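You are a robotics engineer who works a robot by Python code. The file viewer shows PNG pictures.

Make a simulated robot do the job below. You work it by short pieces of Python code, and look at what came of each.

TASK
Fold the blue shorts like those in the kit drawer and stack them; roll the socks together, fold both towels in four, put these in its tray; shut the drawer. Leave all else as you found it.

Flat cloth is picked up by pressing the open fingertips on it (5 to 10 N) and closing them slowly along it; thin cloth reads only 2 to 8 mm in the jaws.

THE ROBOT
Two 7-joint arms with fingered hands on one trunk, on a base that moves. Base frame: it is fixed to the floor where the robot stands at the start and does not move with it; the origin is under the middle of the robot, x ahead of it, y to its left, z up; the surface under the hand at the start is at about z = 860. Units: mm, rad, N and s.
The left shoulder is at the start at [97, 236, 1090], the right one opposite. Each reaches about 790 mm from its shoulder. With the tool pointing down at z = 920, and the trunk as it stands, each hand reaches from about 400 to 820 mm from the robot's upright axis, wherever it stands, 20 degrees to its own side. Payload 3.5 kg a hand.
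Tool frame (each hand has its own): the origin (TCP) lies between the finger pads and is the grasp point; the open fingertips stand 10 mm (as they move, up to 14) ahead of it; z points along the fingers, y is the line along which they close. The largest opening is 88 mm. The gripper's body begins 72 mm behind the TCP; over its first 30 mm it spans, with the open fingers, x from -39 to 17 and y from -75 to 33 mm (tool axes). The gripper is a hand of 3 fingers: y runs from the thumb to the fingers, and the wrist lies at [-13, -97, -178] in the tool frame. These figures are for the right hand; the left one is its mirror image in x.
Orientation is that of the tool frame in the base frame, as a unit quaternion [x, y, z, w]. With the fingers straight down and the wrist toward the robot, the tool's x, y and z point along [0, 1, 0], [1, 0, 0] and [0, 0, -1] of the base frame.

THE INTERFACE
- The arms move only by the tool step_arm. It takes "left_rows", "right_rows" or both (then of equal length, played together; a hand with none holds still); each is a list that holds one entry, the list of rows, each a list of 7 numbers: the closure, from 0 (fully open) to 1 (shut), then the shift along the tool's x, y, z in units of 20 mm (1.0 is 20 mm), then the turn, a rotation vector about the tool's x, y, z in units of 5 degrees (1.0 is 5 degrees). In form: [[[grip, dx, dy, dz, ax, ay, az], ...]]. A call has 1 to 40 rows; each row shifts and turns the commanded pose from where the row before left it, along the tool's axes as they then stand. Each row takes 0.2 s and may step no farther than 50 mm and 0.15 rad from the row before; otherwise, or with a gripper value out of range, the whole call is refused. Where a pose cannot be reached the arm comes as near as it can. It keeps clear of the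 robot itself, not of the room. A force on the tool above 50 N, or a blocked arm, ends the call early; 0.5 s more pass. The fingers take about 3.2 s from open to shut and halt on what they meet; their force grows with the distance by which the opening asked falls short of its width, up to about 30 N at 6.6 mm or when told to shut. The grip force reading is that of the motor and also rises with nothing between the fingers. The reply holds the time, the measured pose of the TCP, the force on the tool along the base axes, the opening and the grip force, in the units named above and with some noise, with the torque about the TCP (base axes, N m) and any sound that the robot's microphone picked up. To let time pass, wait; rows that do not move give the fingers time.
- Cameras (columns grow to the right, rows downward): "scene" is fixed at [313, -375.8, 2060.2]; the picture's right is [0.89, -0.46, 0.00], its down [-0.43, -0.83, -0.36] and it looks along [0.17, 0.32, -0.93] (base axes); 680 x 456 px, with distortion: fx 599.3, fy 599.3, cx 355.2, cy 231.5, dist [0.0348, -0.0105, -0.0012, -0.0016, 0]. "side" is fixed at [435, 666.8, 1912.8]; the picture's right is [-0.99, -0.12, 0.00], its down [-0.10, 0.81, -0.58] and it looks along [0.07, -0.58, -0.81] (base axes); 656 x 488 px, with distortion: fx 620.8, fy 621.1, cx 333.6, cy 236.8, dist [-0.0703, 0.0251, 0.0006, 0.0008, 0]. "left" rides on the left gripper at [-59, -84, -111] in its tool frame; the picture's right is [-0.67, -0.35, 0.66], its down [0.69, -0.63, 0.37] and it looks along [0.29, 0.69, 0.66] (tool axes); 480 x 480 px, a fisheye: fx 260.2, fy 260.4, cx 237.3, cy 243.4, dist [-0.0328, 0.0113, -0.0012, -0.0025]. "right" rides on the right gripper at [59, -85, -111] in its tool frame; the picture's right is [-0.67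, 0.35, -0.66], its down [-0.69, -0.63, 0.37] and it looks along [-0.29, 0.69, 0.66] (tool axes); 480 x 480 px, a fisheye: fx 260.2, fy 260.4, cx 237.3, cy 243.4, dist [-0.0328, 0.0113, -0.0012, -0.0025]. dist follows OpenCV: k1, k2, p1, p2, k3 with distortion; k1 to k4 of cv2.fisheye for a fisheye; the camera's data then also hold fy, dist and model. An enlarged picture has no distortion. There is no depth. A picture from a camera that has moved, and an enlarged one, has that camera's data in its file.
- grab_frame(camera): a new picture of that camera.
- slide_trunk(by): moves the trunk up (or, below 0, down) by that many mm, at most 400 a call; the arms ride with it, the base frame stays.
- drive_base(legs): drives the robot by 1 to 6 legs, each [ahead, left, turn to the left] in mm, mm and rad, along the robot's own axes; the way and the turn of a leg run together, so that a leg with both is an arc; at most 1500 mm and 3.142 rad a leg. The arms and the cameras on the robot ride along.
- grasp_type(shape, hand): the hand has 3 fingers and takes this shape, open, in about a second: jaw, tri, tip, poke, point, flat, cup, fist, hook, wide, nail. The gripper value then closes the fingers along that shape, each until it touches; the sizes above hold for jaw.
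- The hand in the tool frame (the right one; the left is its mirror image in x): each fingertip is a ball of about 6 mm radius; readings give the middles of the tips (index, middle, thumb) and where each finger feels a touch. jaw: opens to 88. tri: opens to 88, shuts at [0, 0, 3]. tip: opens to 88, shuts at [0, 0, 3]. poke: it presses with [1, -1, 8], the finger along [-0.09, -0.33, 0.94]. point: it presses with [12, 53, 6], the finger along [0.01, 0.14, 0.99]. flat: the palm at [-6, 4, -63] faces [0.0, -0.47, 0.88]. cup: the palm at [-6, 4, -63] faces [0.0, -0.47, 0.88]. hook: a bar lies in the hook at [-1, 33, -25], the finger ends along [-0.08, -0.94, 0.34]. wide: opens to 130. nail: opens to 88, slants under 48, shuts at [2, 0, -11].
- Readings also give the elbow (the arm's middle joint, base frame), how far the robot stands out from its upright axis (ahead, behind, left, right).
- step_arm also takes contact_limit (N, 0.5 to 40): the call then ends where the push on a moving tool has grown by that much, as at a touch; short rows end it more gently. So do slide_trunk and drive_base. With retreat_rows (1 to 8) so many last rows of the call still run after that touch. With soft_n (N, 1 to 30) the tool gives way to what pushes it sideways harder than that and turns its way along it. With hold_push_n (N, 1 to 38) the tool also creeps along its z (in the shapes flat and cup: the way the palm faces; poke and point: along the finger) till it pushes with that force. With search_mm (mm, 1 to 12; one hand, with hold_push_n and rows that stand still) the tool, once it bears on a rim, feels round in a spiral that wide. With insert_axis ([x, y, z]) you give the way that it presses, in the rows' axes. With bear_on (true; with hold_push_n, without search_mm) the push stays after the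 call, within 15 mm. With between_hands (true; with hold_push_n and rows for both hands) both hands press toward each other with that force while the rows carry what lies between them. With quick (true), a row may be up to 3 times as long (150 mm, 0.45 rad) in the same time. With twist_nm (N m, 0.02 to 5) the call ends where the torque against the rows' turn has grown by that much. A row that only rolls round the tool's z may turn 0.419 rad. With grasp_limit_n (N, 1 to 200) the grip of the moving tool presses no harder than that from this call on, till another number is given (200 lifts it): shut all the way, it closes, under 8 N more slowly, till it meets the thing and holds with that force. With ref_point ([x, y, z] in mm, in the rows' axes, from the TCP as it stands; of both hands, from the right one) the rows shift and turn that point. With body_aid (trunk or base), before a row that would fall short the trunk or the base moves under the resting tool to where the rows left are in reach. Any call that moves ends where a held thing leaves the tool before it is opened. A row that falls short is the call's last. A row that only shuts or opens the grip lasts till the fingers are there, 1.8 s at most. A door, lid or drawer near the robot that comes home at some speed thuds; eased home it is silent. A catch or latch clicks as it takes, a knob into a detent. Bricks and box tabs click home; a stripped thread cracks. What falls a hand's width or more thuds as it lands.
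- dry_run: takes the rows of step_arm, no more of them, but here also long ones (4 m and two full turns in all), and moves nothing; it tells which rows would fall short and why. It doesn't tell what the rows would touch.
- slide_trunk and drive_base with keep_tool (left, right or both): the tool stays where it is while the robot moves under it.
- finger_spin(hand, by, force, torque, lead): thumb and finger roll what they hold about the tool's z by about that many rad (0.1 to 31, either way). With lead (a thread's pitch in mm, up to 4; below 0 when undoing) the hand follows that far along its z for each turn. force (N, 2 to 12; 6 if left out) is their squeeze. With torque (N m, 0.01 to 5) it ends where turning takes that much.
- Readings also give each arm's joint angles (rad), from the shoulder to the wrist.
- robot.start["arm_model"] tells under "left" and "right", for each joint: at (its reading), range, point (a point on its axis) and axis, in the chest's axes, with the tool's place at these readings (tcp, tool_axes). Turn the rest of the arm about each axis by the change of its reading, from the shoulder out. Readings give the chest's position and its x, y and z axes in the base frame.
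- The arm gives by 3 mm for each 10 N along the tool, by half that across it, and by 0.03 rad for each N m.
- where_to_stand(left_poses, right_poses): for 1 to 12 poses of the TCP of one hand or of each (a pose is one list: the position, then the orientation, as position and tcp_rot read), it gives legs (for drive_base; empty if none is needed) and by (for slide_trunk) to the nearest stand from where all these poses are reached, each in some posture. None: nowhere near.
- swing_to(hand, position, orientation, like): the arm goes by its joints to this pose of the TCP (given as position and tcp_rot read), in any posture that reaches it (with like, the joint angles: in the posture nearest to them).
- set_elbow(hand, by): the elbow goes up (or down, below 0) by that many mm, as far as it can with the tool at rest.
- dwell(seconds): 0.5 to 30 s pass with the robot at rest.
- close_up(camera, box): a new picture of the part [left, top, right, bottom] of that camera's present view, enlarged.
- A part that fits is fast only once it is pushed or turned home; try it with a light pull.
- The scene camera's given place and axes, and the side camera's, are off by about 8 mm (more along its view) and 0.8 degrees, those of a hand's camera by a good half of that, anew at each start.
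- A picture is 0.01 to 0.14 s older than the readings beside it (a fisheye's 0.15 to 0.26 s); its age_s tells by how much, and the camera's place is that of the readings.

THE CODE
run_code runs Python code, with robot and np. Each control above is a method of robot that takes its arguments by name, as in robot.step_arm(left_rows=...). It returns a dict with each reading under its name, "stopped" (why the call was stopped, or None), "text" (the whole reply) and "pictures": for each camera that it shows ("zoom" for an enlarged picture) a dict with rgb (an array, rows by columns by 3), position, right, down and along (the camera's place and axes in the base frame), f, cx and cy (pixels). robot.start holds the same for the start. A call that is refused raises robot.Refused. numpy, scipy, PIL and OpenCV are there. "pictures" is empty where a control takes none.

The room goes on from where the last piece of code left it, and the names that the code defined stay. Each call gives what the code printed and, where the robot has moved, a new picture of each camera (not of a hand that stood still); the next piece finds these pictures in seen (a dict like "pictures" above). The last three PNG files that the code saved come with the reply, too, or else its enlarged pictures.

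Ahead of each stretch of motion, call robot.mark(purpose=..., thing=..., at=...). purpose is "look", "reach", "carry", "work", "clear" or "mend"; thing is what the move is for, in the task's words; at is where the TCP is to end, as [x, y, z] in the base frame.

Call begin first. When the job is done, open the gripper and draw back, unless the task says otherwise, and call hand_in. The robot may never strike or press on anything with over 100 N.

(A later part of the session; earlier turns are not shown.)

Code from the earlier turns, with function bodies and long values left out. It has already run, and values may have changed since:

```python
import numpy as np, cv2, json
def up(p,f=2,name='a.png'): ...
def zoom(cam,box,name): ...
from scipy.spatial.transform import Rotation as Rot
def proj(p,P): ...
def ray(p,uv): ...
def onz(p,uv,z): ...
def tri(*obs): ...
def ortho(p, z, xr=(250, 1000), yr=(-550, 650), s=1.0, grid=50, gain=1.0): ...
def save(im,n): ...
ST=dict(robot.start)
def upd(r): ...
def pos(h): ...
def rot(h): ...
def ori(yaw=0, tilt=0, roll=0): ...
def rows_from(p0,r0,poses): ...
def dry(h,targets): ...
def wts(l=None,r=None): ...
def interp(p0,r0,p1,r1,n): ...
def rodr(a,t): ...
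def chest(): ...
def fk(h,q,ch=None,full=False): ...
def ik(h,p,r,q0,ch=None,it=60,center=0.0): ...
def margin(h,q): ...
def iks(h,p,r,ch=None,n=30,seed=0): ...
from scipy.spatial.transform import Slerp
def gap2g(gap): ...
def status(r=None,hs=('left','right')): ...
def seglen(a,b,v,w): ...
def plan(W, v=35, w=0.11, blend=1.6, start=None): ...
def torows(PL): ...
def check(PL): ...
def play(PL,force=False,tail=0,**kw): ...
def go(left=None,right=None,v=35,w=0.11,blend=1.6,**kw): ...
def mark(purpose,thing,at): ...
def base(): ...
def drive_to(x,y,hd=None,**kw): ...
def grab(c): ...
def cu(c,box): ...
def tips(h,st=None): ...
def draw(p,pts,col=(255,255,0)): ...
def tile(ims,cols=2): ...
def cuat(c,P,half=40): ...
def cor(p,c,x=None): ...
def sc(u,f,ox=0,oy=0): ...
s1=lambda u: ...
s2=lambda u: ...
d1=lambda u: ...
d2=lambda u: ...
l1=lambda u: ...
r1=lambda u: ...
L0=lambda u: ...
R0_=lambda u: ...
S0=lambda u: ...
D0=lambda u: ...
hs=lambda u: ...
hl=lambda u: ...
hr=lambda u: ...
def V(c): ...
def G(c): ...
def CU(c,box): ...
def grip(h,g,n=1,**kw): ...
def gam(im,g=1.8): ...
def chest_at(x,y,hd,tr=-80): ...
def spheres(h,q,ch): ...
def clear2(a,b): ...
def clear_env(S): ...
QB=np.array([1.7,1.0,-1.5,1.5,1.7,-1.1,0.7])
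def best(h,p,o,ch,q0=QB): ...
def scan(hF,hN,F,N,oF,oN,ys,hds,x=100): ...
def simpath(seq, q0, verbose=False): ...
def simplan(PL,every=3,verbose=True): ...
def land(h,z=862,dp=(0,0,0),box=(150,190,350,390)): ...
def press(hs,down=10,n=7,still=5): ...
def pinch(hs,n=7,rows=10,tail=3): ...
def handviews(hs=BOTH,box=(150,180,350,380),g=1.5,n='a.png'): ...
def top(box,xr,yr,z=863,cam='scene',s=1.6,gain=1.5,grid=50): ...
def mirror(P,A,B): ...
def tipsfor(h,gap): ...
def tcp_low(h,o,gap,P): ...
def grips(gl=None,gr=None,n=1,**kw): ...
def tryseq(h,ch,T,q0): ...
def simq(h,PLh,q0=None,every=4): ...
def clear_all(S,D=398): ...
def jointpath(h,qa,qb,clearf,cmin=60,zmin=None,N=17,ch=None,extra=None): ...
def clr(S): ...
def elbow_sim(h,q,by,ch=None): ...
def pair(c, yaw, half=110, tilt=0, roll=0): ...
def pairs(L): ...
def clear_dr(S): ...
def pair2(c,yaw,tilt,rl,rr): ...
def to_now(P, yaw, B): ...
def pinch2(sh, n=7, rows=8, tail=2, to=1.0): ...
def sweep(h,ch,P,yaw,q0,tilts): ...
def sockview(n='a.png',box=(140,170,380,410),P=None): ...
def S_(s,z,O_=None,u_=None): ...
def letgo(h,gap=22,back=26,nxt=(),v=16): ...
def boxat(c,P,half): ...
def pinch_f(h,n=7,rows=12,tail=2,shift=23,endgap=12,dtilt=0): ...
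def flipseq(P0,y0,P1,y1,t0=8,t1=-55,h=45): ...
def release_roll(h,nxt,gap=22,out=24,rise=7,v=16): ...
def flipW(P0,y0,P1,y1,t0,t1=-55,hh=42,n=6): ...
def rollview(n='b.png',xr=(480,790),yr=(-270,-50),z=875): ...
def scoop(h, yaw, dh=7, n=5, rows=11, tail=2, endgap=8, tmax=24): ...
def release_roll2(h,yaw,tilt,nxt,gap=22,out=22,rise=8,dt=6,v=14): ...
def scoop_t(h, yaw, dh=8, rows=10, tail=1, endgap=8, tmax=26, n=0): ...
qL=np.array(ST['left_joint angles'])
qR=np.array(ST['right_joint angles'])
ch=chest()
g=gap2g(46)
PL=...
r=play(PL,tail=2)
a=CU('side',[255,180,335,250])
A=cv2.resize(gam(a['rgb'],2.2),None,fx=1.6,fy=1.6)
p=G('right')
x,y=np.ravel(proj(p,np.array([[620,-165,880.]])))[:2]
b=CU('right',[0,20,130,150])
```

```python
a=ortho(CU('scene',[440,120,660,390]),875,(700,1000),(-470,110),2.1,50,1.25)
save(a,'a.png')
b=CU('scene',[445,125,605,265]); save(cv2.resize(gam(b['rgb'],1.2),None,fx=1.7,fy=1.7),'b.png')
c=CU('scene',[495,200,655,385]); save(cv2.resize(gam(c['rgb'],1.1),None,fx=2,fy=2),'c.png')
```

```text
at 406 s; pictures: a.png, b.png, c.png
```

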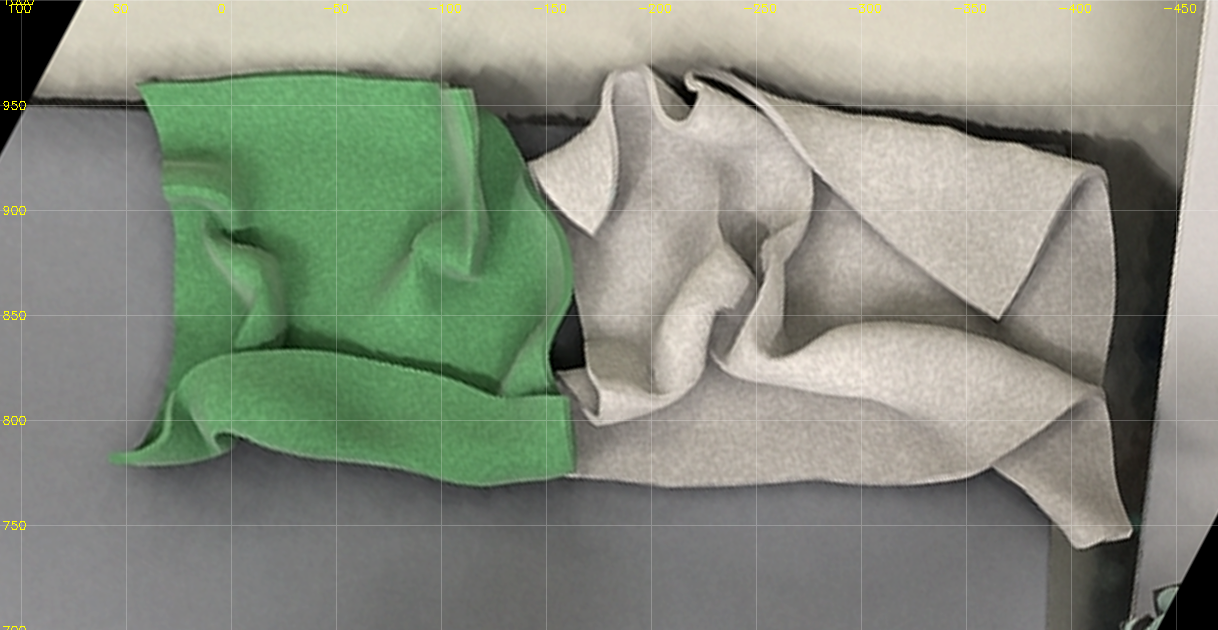

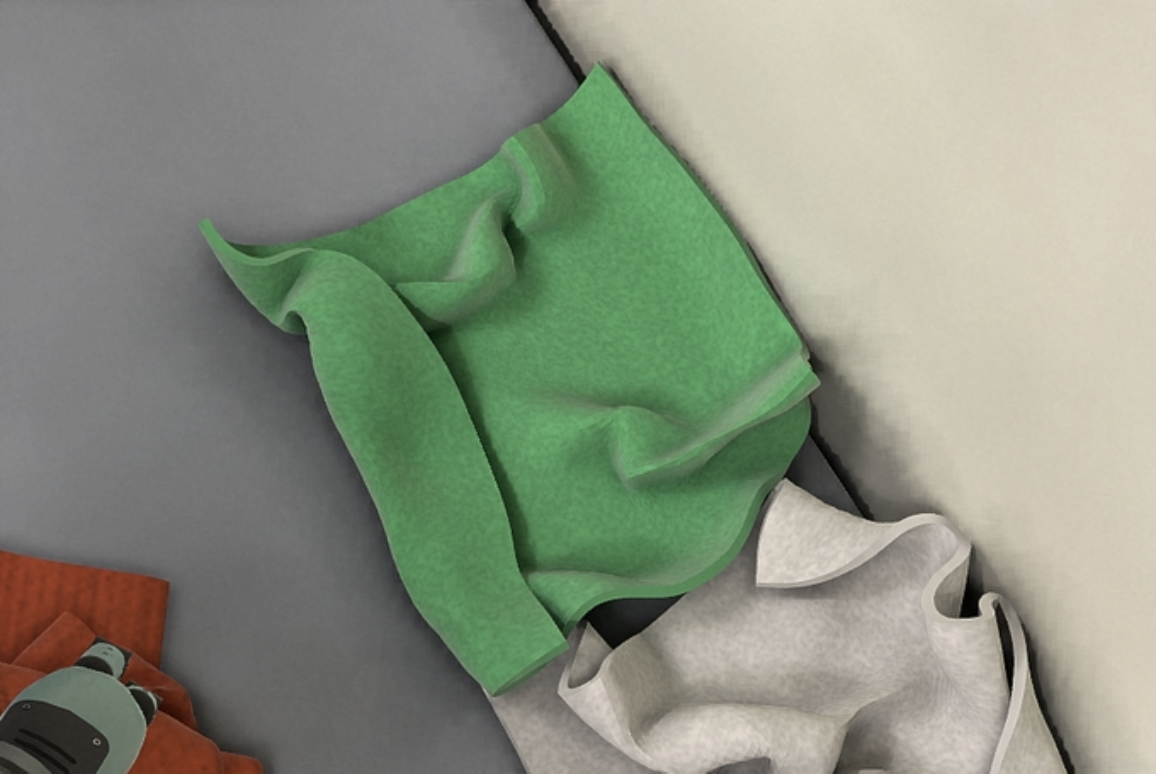

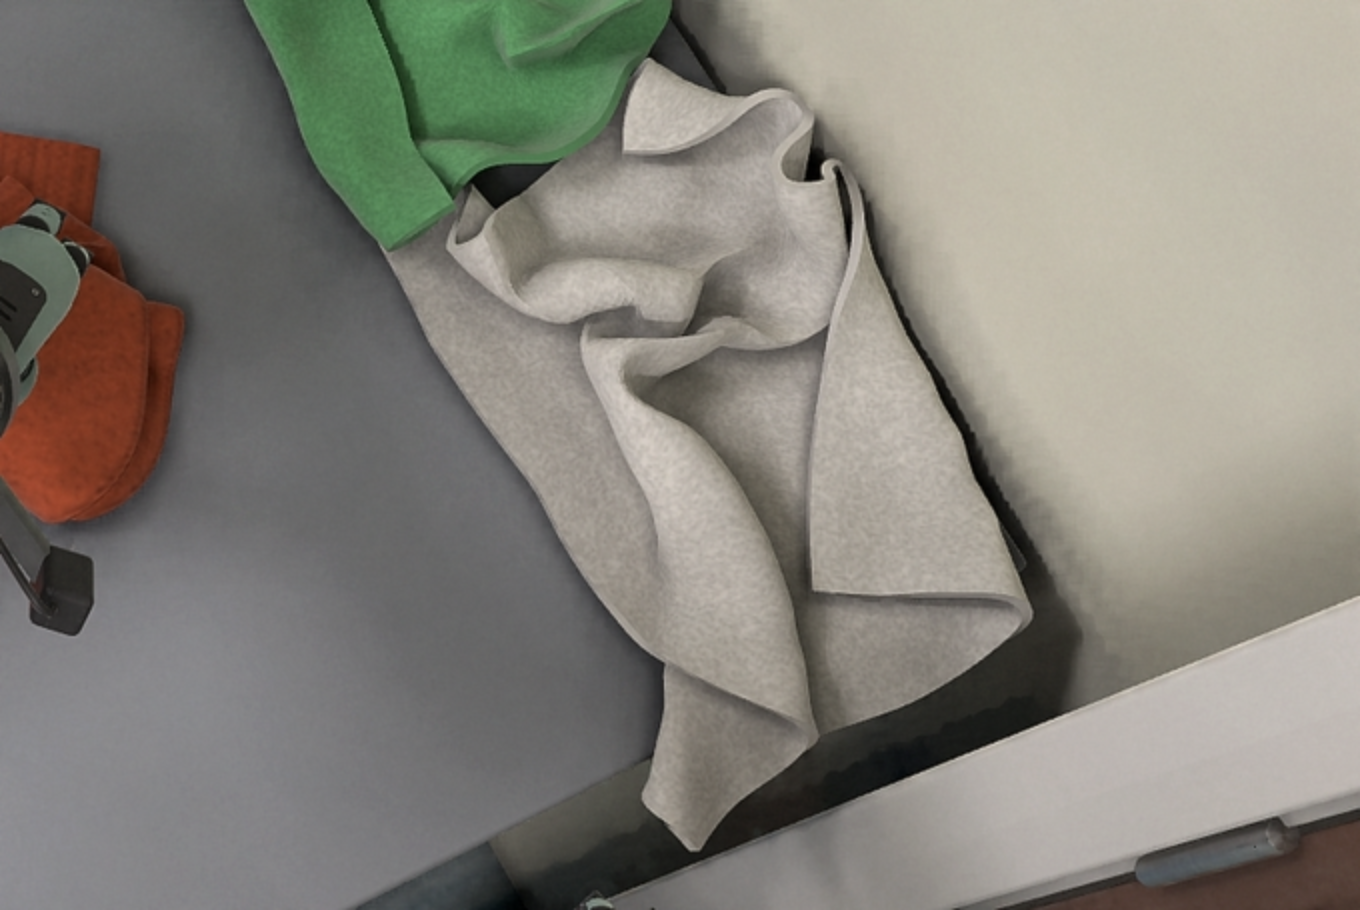

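```python
pS=CU('scene',[445,150,575,265]); pD=CU('side',[130,100,270,290]); 
pR=CU('right',[70,0,290,250]); pL=CU('left',[170,60,400,220])
for k,p in dict(S=pS,D=pD,R=pR,L=pL).items(): print(k,p['rgb'].shape)
save(cv2.resize(gam(pD['rgb'],1.5),None,fx=2,fy=2),'a.png'); save(cv2.resize(gam(pR['rgb'],1.4),None,fx=2,fy=2),'b.png'); save(cv2.resize(gam(pL['rgb'],1.3),None,fx=2.4,fy=2.4),'c.png')
```

```text
S (455, 680, 3)
D (489, 656, 3)
R (480, 480, 3)
L (480, 480, 3)
at 406 s; pictures: a.png, b.png, c.png
```

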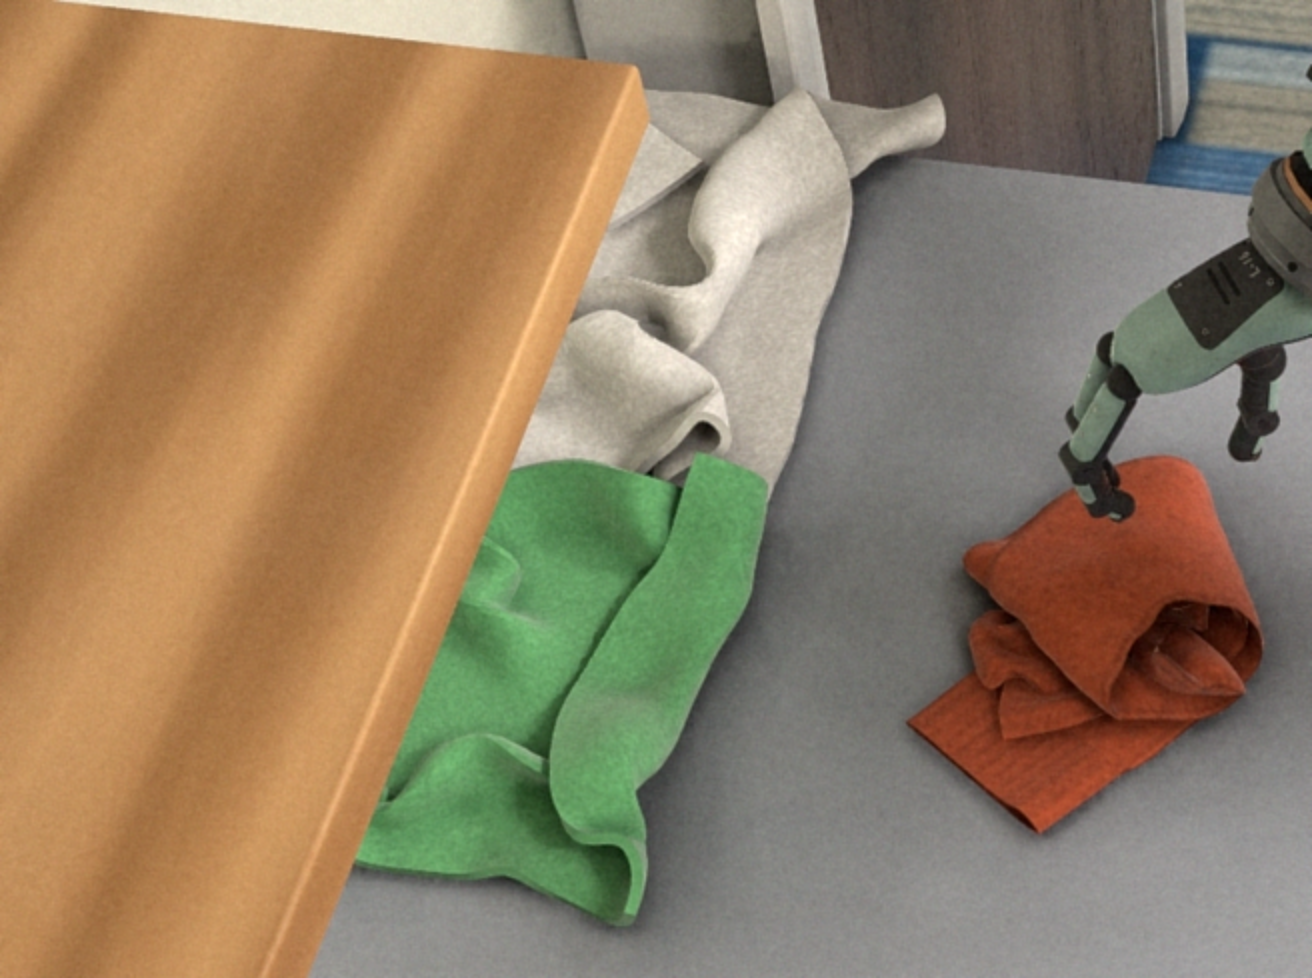

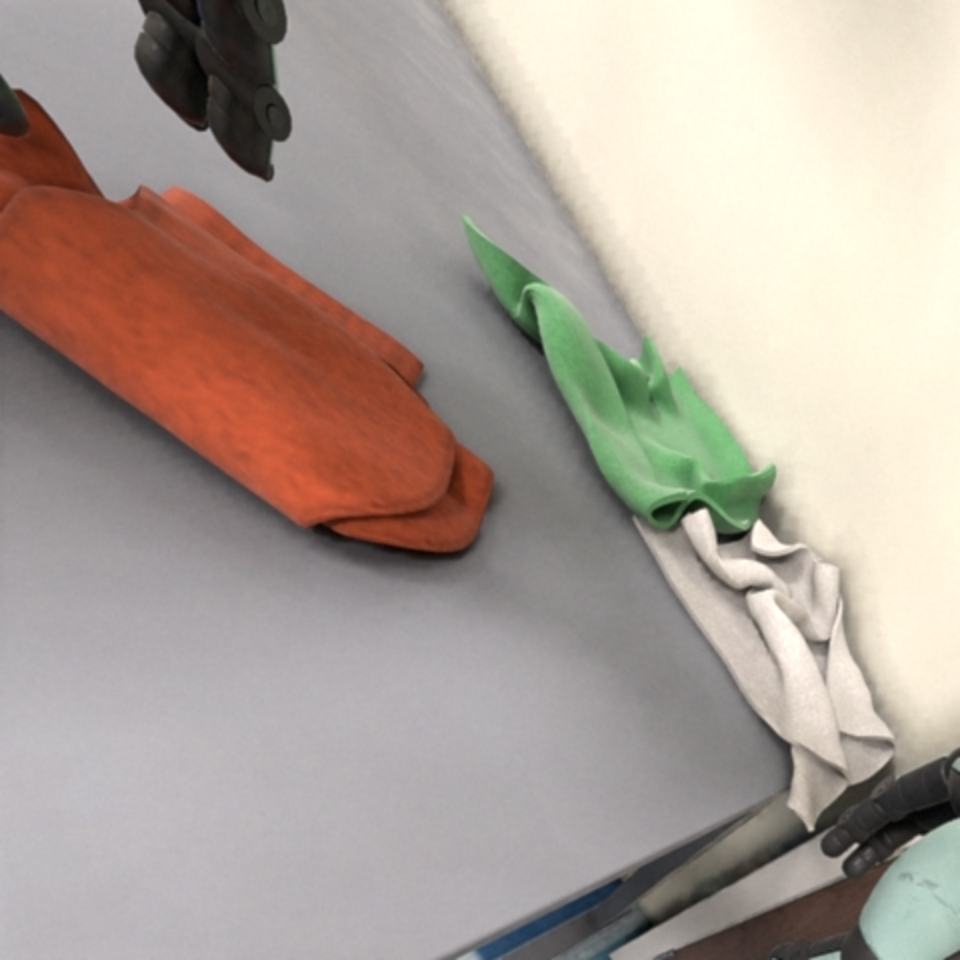

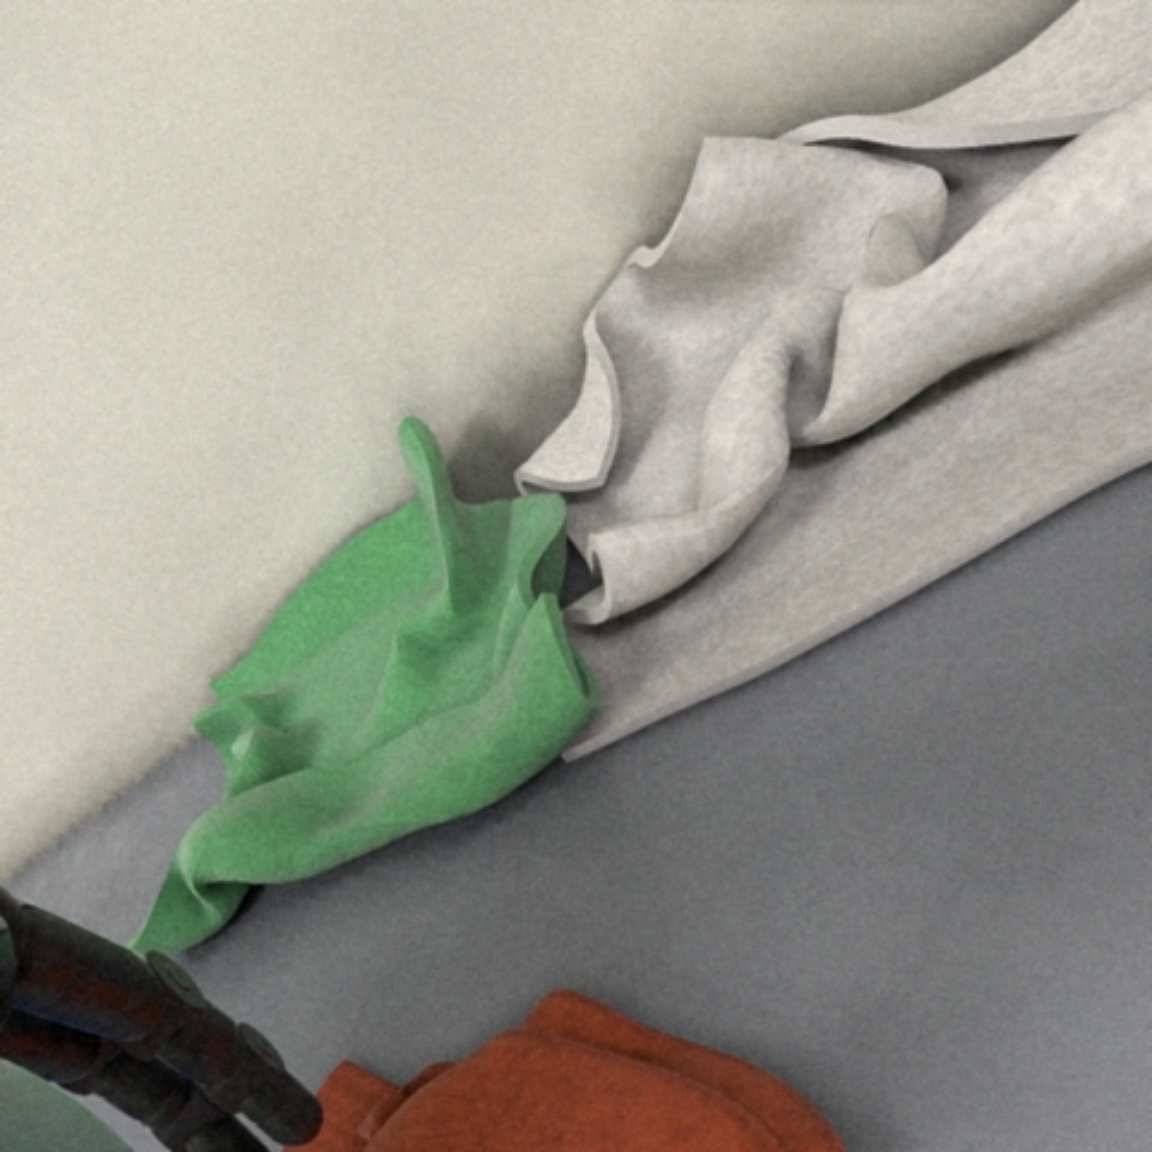

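```python
save(cv2.resize(gam(pS['rgb'],1.2),None,fx=2,fy=2),'a.png')
pS2=CU('scene',[520,290,640,380]); save(cv2.resize(gam(pS2['rgb'],1.1),None,fx=1.5,fy=1.5),'b.png')
```

```text
at 406 s; pictures: a.png, b.png
```

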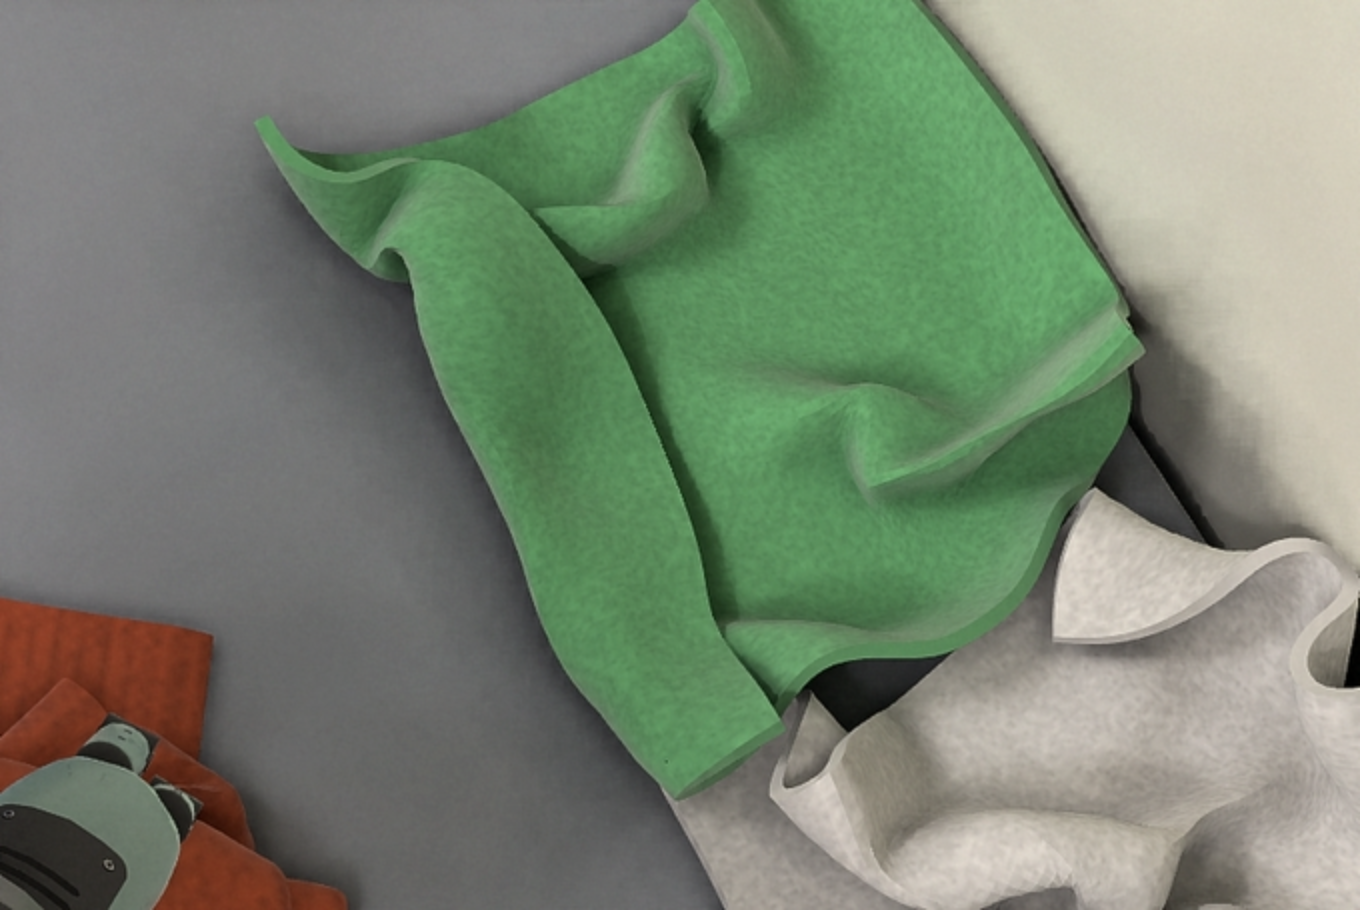

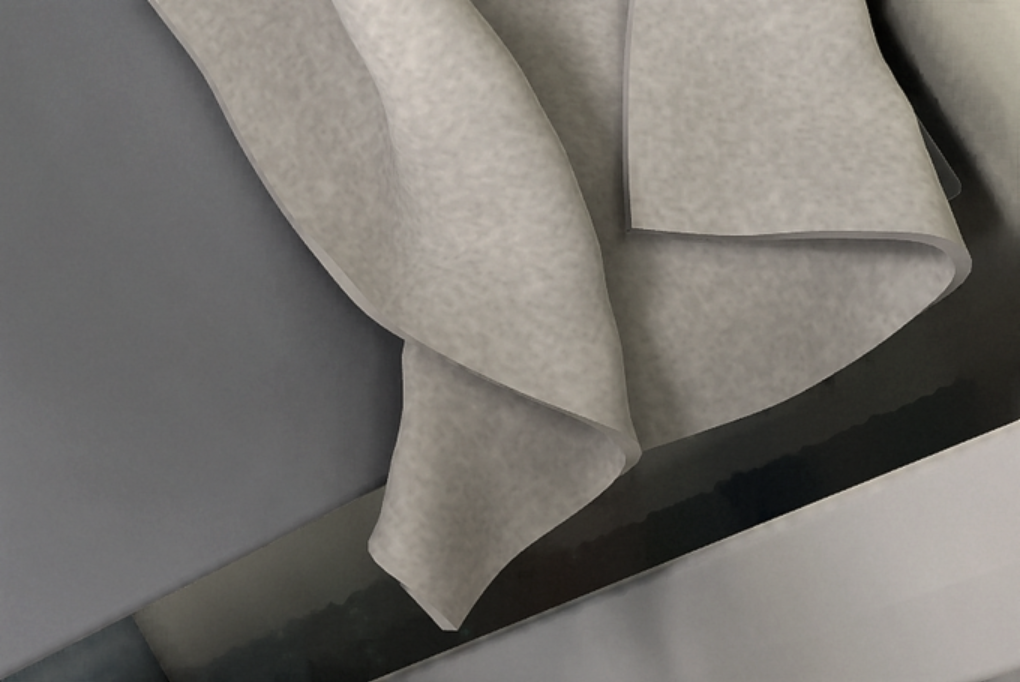

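```python
def T2(*obs): return tri(*[(p,np.array(uv,float)/s) for p,uv,s in obs])
print('FL tip',T2((pS,(262,121),2),(pD,(626,920),2),(pR,(465,217),2)))
print('FL edge bend',T2((pS,(345,178),2),(pD,(630,845),2)))
print('FL edge top',T2((pS,(418,160),2),(pD,(572,835),2)))
print('FL notch',T2((pS,(395,250),2),(pD,(637,792),2),(pR,(535,285),2)))
print('FR corner',T2((pS,(780,725),2),(pD,(695,453),2),(pL,(545,597),2.4)))
print('FR bulb',T2((pS,(680,797),2),(pD,(768,487),2),(pL,(595,700),2.4)))
print('white FL',T2((pL,(565,760),2.4),(pR,(634,517),2)), onz(pL,np.array((565,760))/2.4,863), onz(pR,np.array((634,517))/2,863))
print('white FR tip',T2((pS2,(450,630),1.5),(pD,(940,97),2),(pR,(810,828),2)))
print('white FR tip2',T2((pS2,(370,548),1.5),(pD,(942,135),2),(pR,(790,805),2)))
print('white fold',T2((pS2,(637,450),1.5),(pD,(803,92),2),(pR,(848,785),2)))
print('white BR',T2((pS2,(630,230),1.5),(pD,(703,165),2),(pR,(845,735),2)))
print('white BL',T2((pS,(1055,640),2),(pL,(603,485),2.4)))
```

```text
FL tip (array([779. ,  55.1, 883.6]), [1.6, 1.3, 1.4])
FL edge bend (array([785.4,  25.8, 889.4]), [1.8, 1.8])
FL edge top (array([808.7,  22.3, 886.2]), [0.4, 0.4])
FL notch (array([787.8,   1.3, 893.2]), [1.7, 2.9, 3.6])
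FR corner (array([ 800.2, -162.6,  900.4]), [1.6, 0.8, 1.9])
FR bulb (array([ 773.6, -164.7,  879.9]), [1.1, 0.6, 0.8])
white FL (array([ 783.8, -143.3,  858.2]), [1.0, 1.0]) [ 776.43166659 -145.99484244  863.        ] [ 779.73500397 -148.05920702  863.        ]
white FR tip (array([ 750.9, -427.6,  861.6]), [2.4, 0.6, 2.2])
white FR tip2 (array([ 744.9, -402.1,  862.4]), [1.2, 0.9, 1.2])
white fold (array([ 814.8, -414.1,  870.5]), [1.7, 1.7, 0.0])
white BR (array([ 852.3, -368.2,  867.3]), [2.6, 3.8, 6.2])
white BL (array([ 890.7, -171.1,  870. ]), [1.4, 1.4])
at 406 s; pictures: none, as the robot has not moved
```

```python
A0=np.array([785,35,878.])
for t in (0,8,15):
    o=ori(18,t)
    PL=plan({'left':[(np.array([700,-40,965.]),ori(24,t),gap2g(30)),(A0+[0,0,45],o,gap2g(28)),(A0,o,gap2g(28))]},v=30)
    print(t,simplan(PL,verbose=False),check(PL),simq('left',PL['left'])[0][-1])
print(QB)
```

```text
0 [124.95  66.01   0.45] ['every row is in reach'] ([785.0, 35.0, 878.0], [414.0, 86.0, 1103.0], 0.83, 4)
8 [124.51  63.13   0.44] ['every row is in reach'] ([785.0, 35.0, 878.0], [405.0, 106.0, 1111.0], 0.95, 3)
15 [124.13  59.38   0.43] ['every row is in reach'] ([785.0, 35.0, 878.0], [400.0, 115.0, 1116.0], 0.87, 3)
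[ 1.7  1.  -1.5  1.5  1.7 -1.1  0.7]
at 406 s; pictures: scene, side
```

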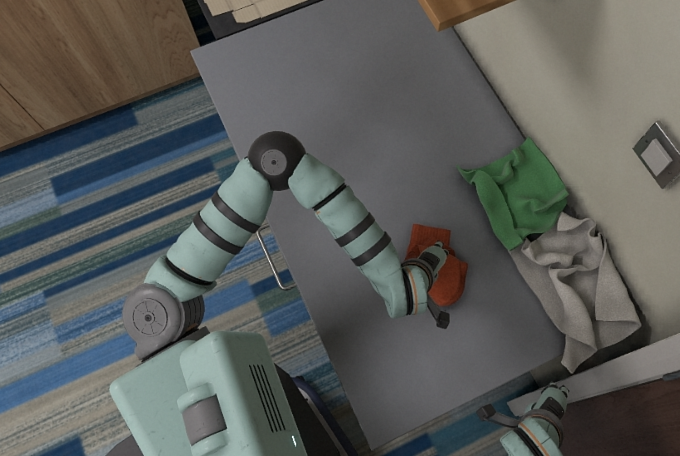

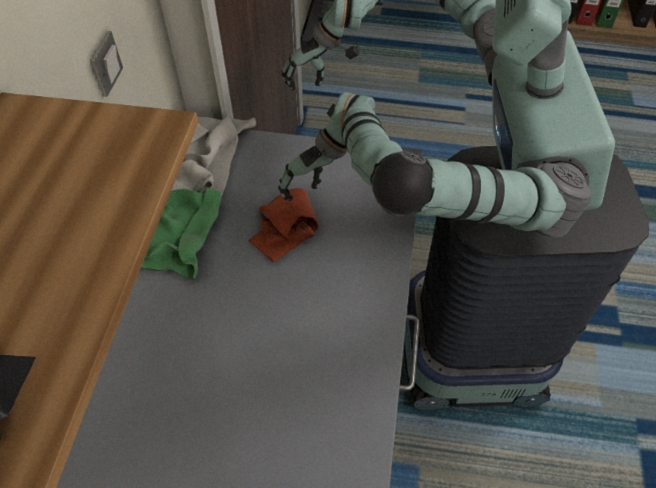

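```python
o=ori(16,0); g=gap2g(30)
mark('reach','green towel',A0)
r=go(left=[(np.array([700,-40,965.]),ori(24,2),g),(A0+[0,2,48],o,g),(A0+[0,1,22],o,g)],v=30,tail=1)
status(r,['left'])
def hv(h,P,n='a.png',box=None,half=36):
    box=box or ((140,170,380,410) if h=='left' else (100,170,340,410))
    a=cv2.resize(gam(CU(h,box)['rgb'],1.4),(600,600)); b=gam(cuat('side',P,half)['rgb'],1.6); c=gam(cuat('scene',P,half)['rgb'],1.4)
    o=np.zeros((945,1280,3),np.uint8); o[:600,:600]=a; o[:b.shape[0],600:600+b.shape[1]]=b; o[490:490+c.shape[0],600:600+c.shape[1]]=c; save(o,n)
hv('left',A0)
```

```text
stopped: None | t 409.4 {"left joints allow a turn about the tool's z of": [0.873, -0.698]}
left p [785.3, 36.2, 899.6] F [0.3, 1.5, 2.2] gap 31.3 gf 0.1 q [1.71, 0.76, -1.49, 0.93, 1.58, -1.11, 1.13] el [409.0, 98.0, 1115.0]
base [70.7, -278.3, 0.134] trunk [-173.0, 281.0]
at 409 s; pictures: scene, left, side, a.png
```

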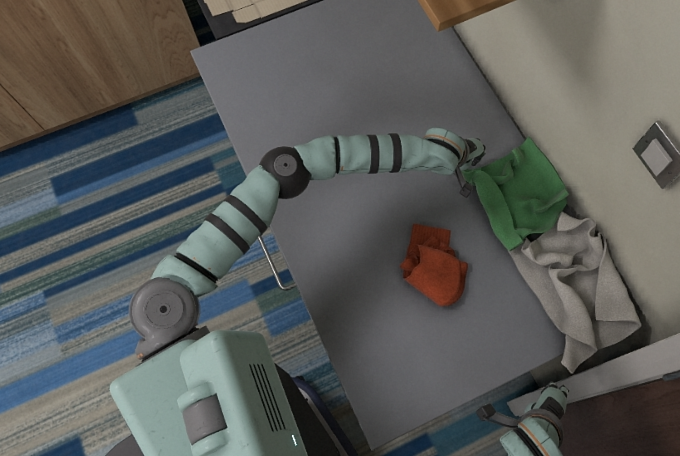

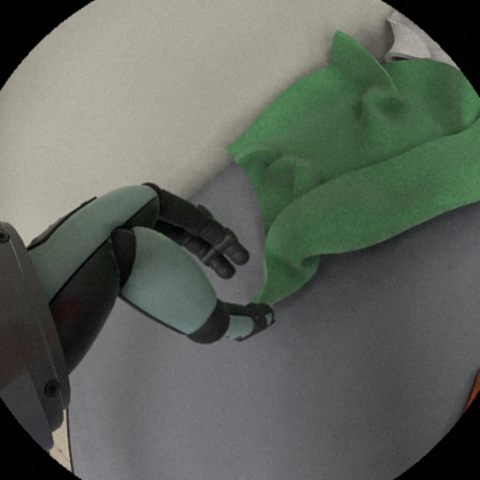

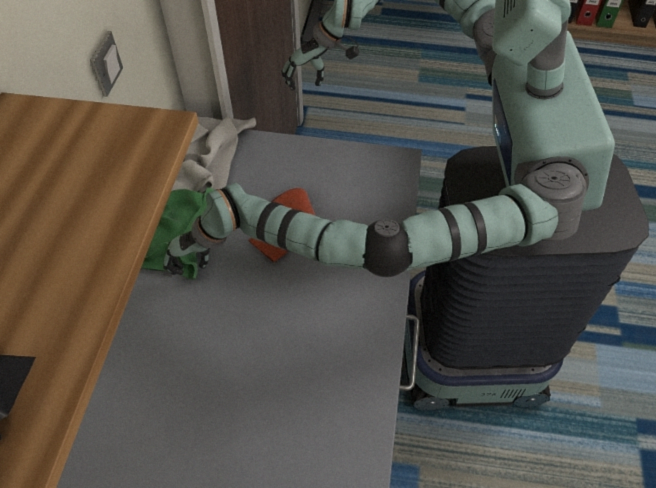

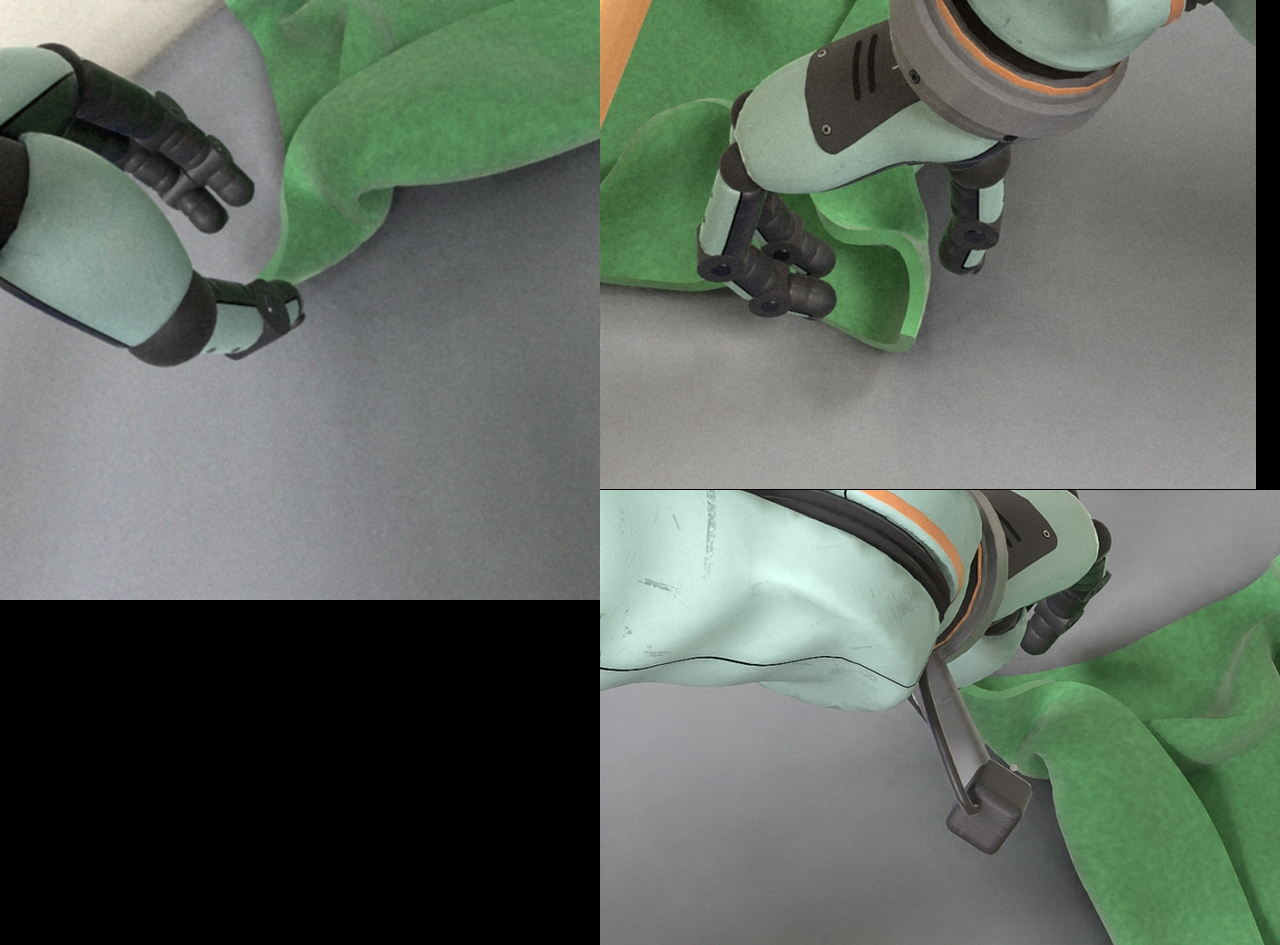

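```python
r=go(left=[(np.array([786,33,874.]),ori(14,0),gap2g(30))],v=10,tail=1); print(ST['left_ft_force'])
r=pinch(['left'],0,7,2); print(ST['left_finger_gap'],ST['left_grasp_force']); hv('left',A0,'a.png')
if ST['left_finger_gap']>0.8:
    mark('work','green towel',[745,55,940])
    r=go(left=[(np.array([778,38,905.]),ori(10,0),1.0),(np.array([745,55,940.]),ori(4,0),1.0)],v=16,tail=2)
status(r,['left']); hv('left',np.array([790,-60,900.]),'b.png',half=75)
```

```text
[0.8, 0.6, 3.6]
2.7 29.8
stopped: None | t 415.4 {'left_mean force': [1.91, -1.5, -1.15], 'right_mean force': [-1.13, 0.53, -0.74], "left joints allow a turn about the tool's z of": [0.873, -1.396]}
left p [744.7, 55.8, 940.4] F [1.9, -1.4, -1.2] gap 3.1 gf 29.9 q [1.72, 1.0, -1.44, 1.22, 1.67, -1.09, 0.93] el [370.0, 155.0, 1140.0]
base [70.7, -278.3, 0.134] trunk [-173.0, 281.0]
at 415 s; pictures: scene, left, side, a.png, b.png
```

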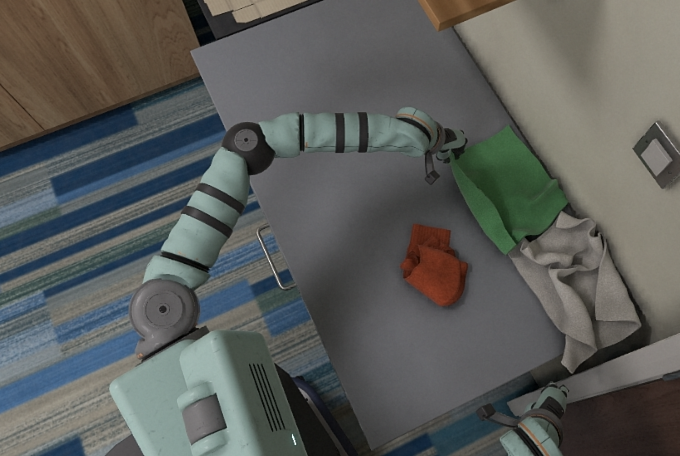

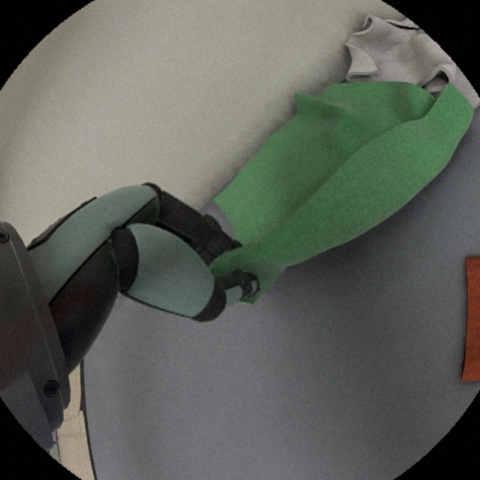

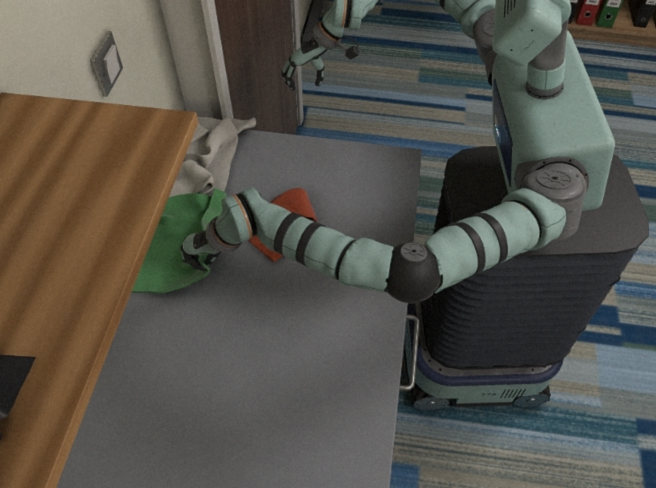

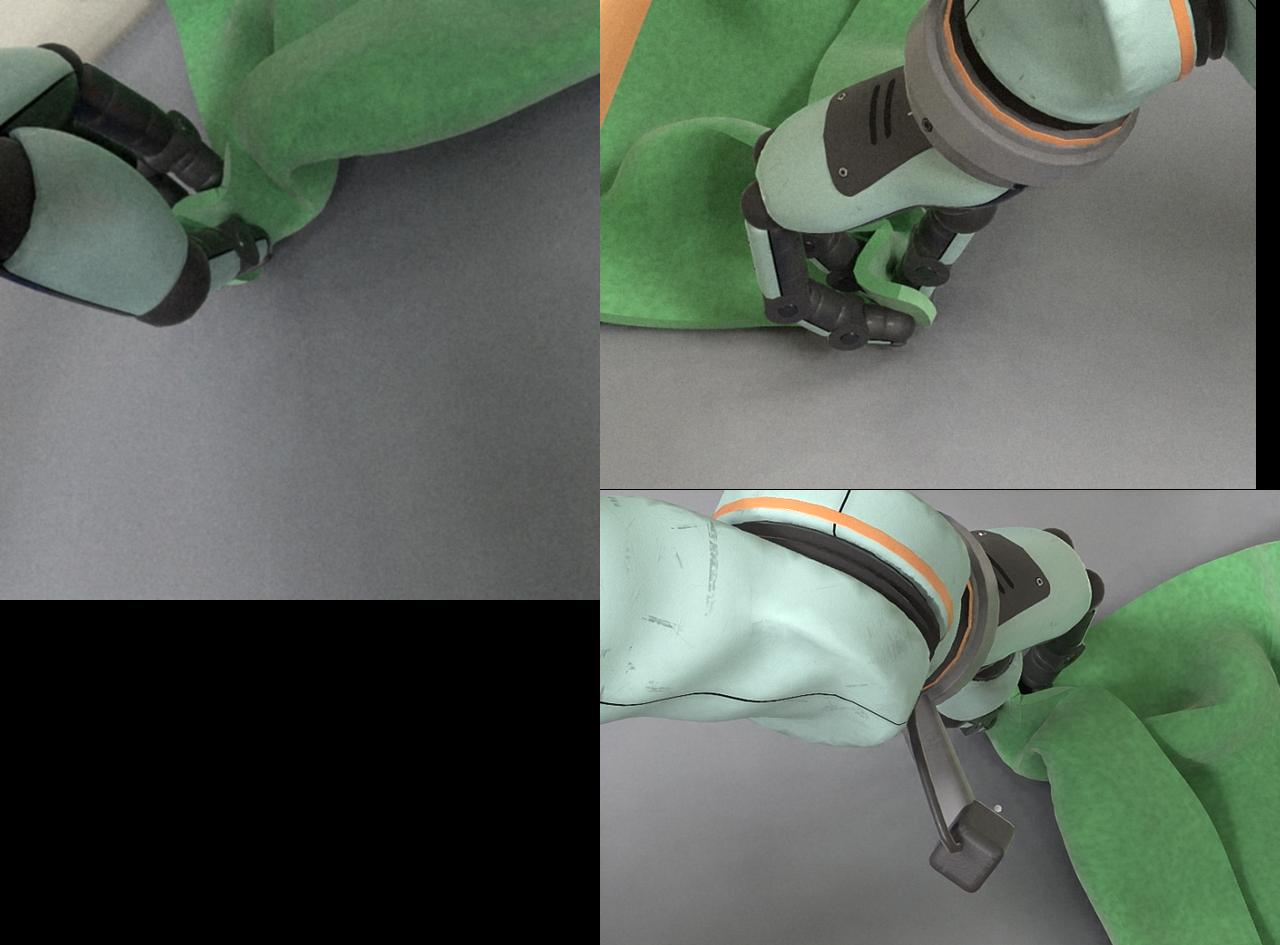

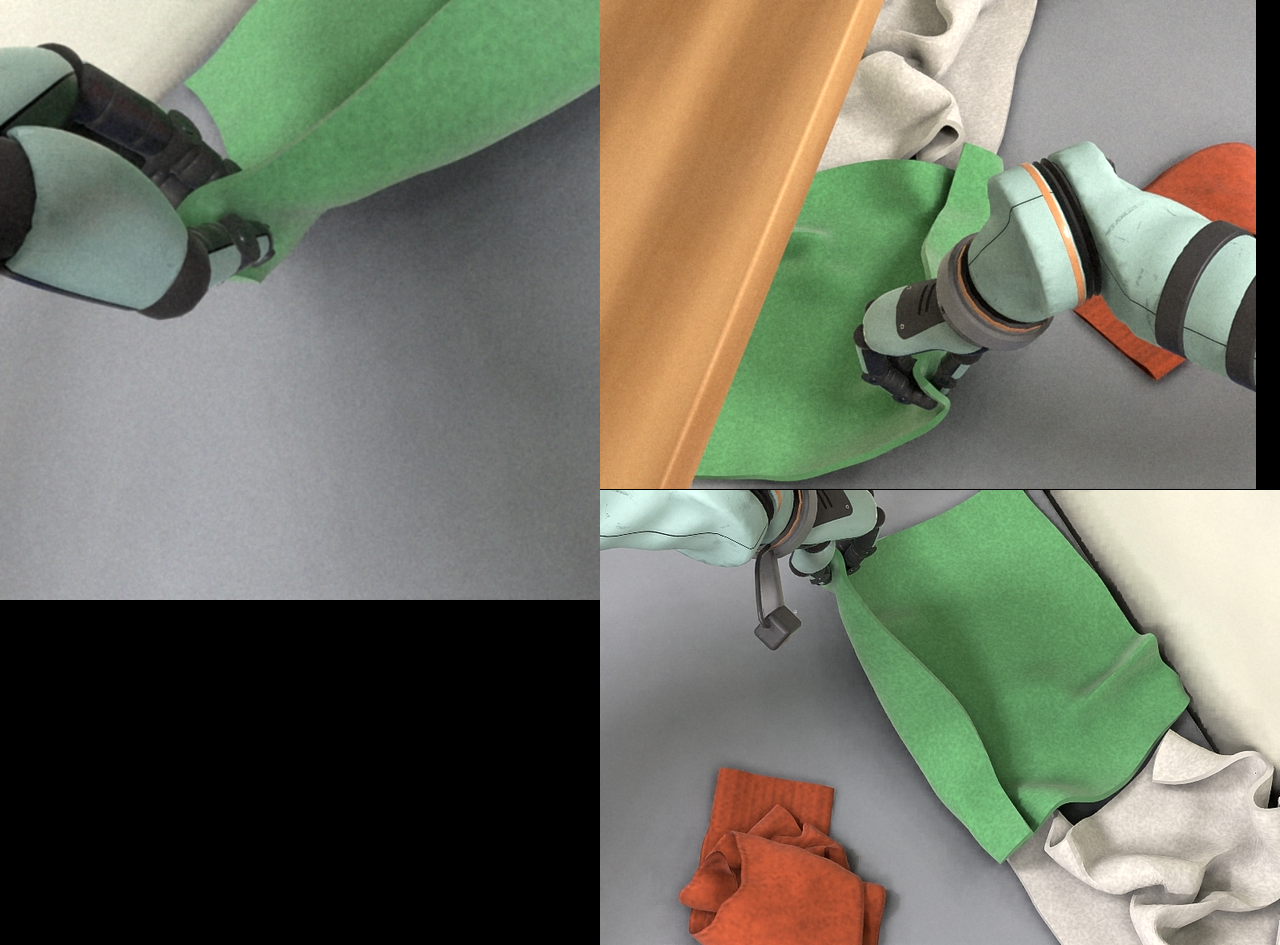

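```python
pS=CU('scene',[475,195,555,265]); pD=CU('side',[170,160,250,230]); pR=CU('right',[160,60,240,150]); pL=CU('left',[380,50,480,150])
save(np.hstack([cv2.resize(gam(pS['rgb'],1.2),(680,455)),cv2.resize(gam(pD['rgb'],1.5),(656,489))[:455]]),'a.png')
save(np.hstack([cv2.resize(gam(pR['rgb'],1.5),(672,672)),cv2.resize(gam(pL['rgb'],1.4),(672,672))]),'b.png')
```

```text
at 415 s; pictures: a.png, b.png
```

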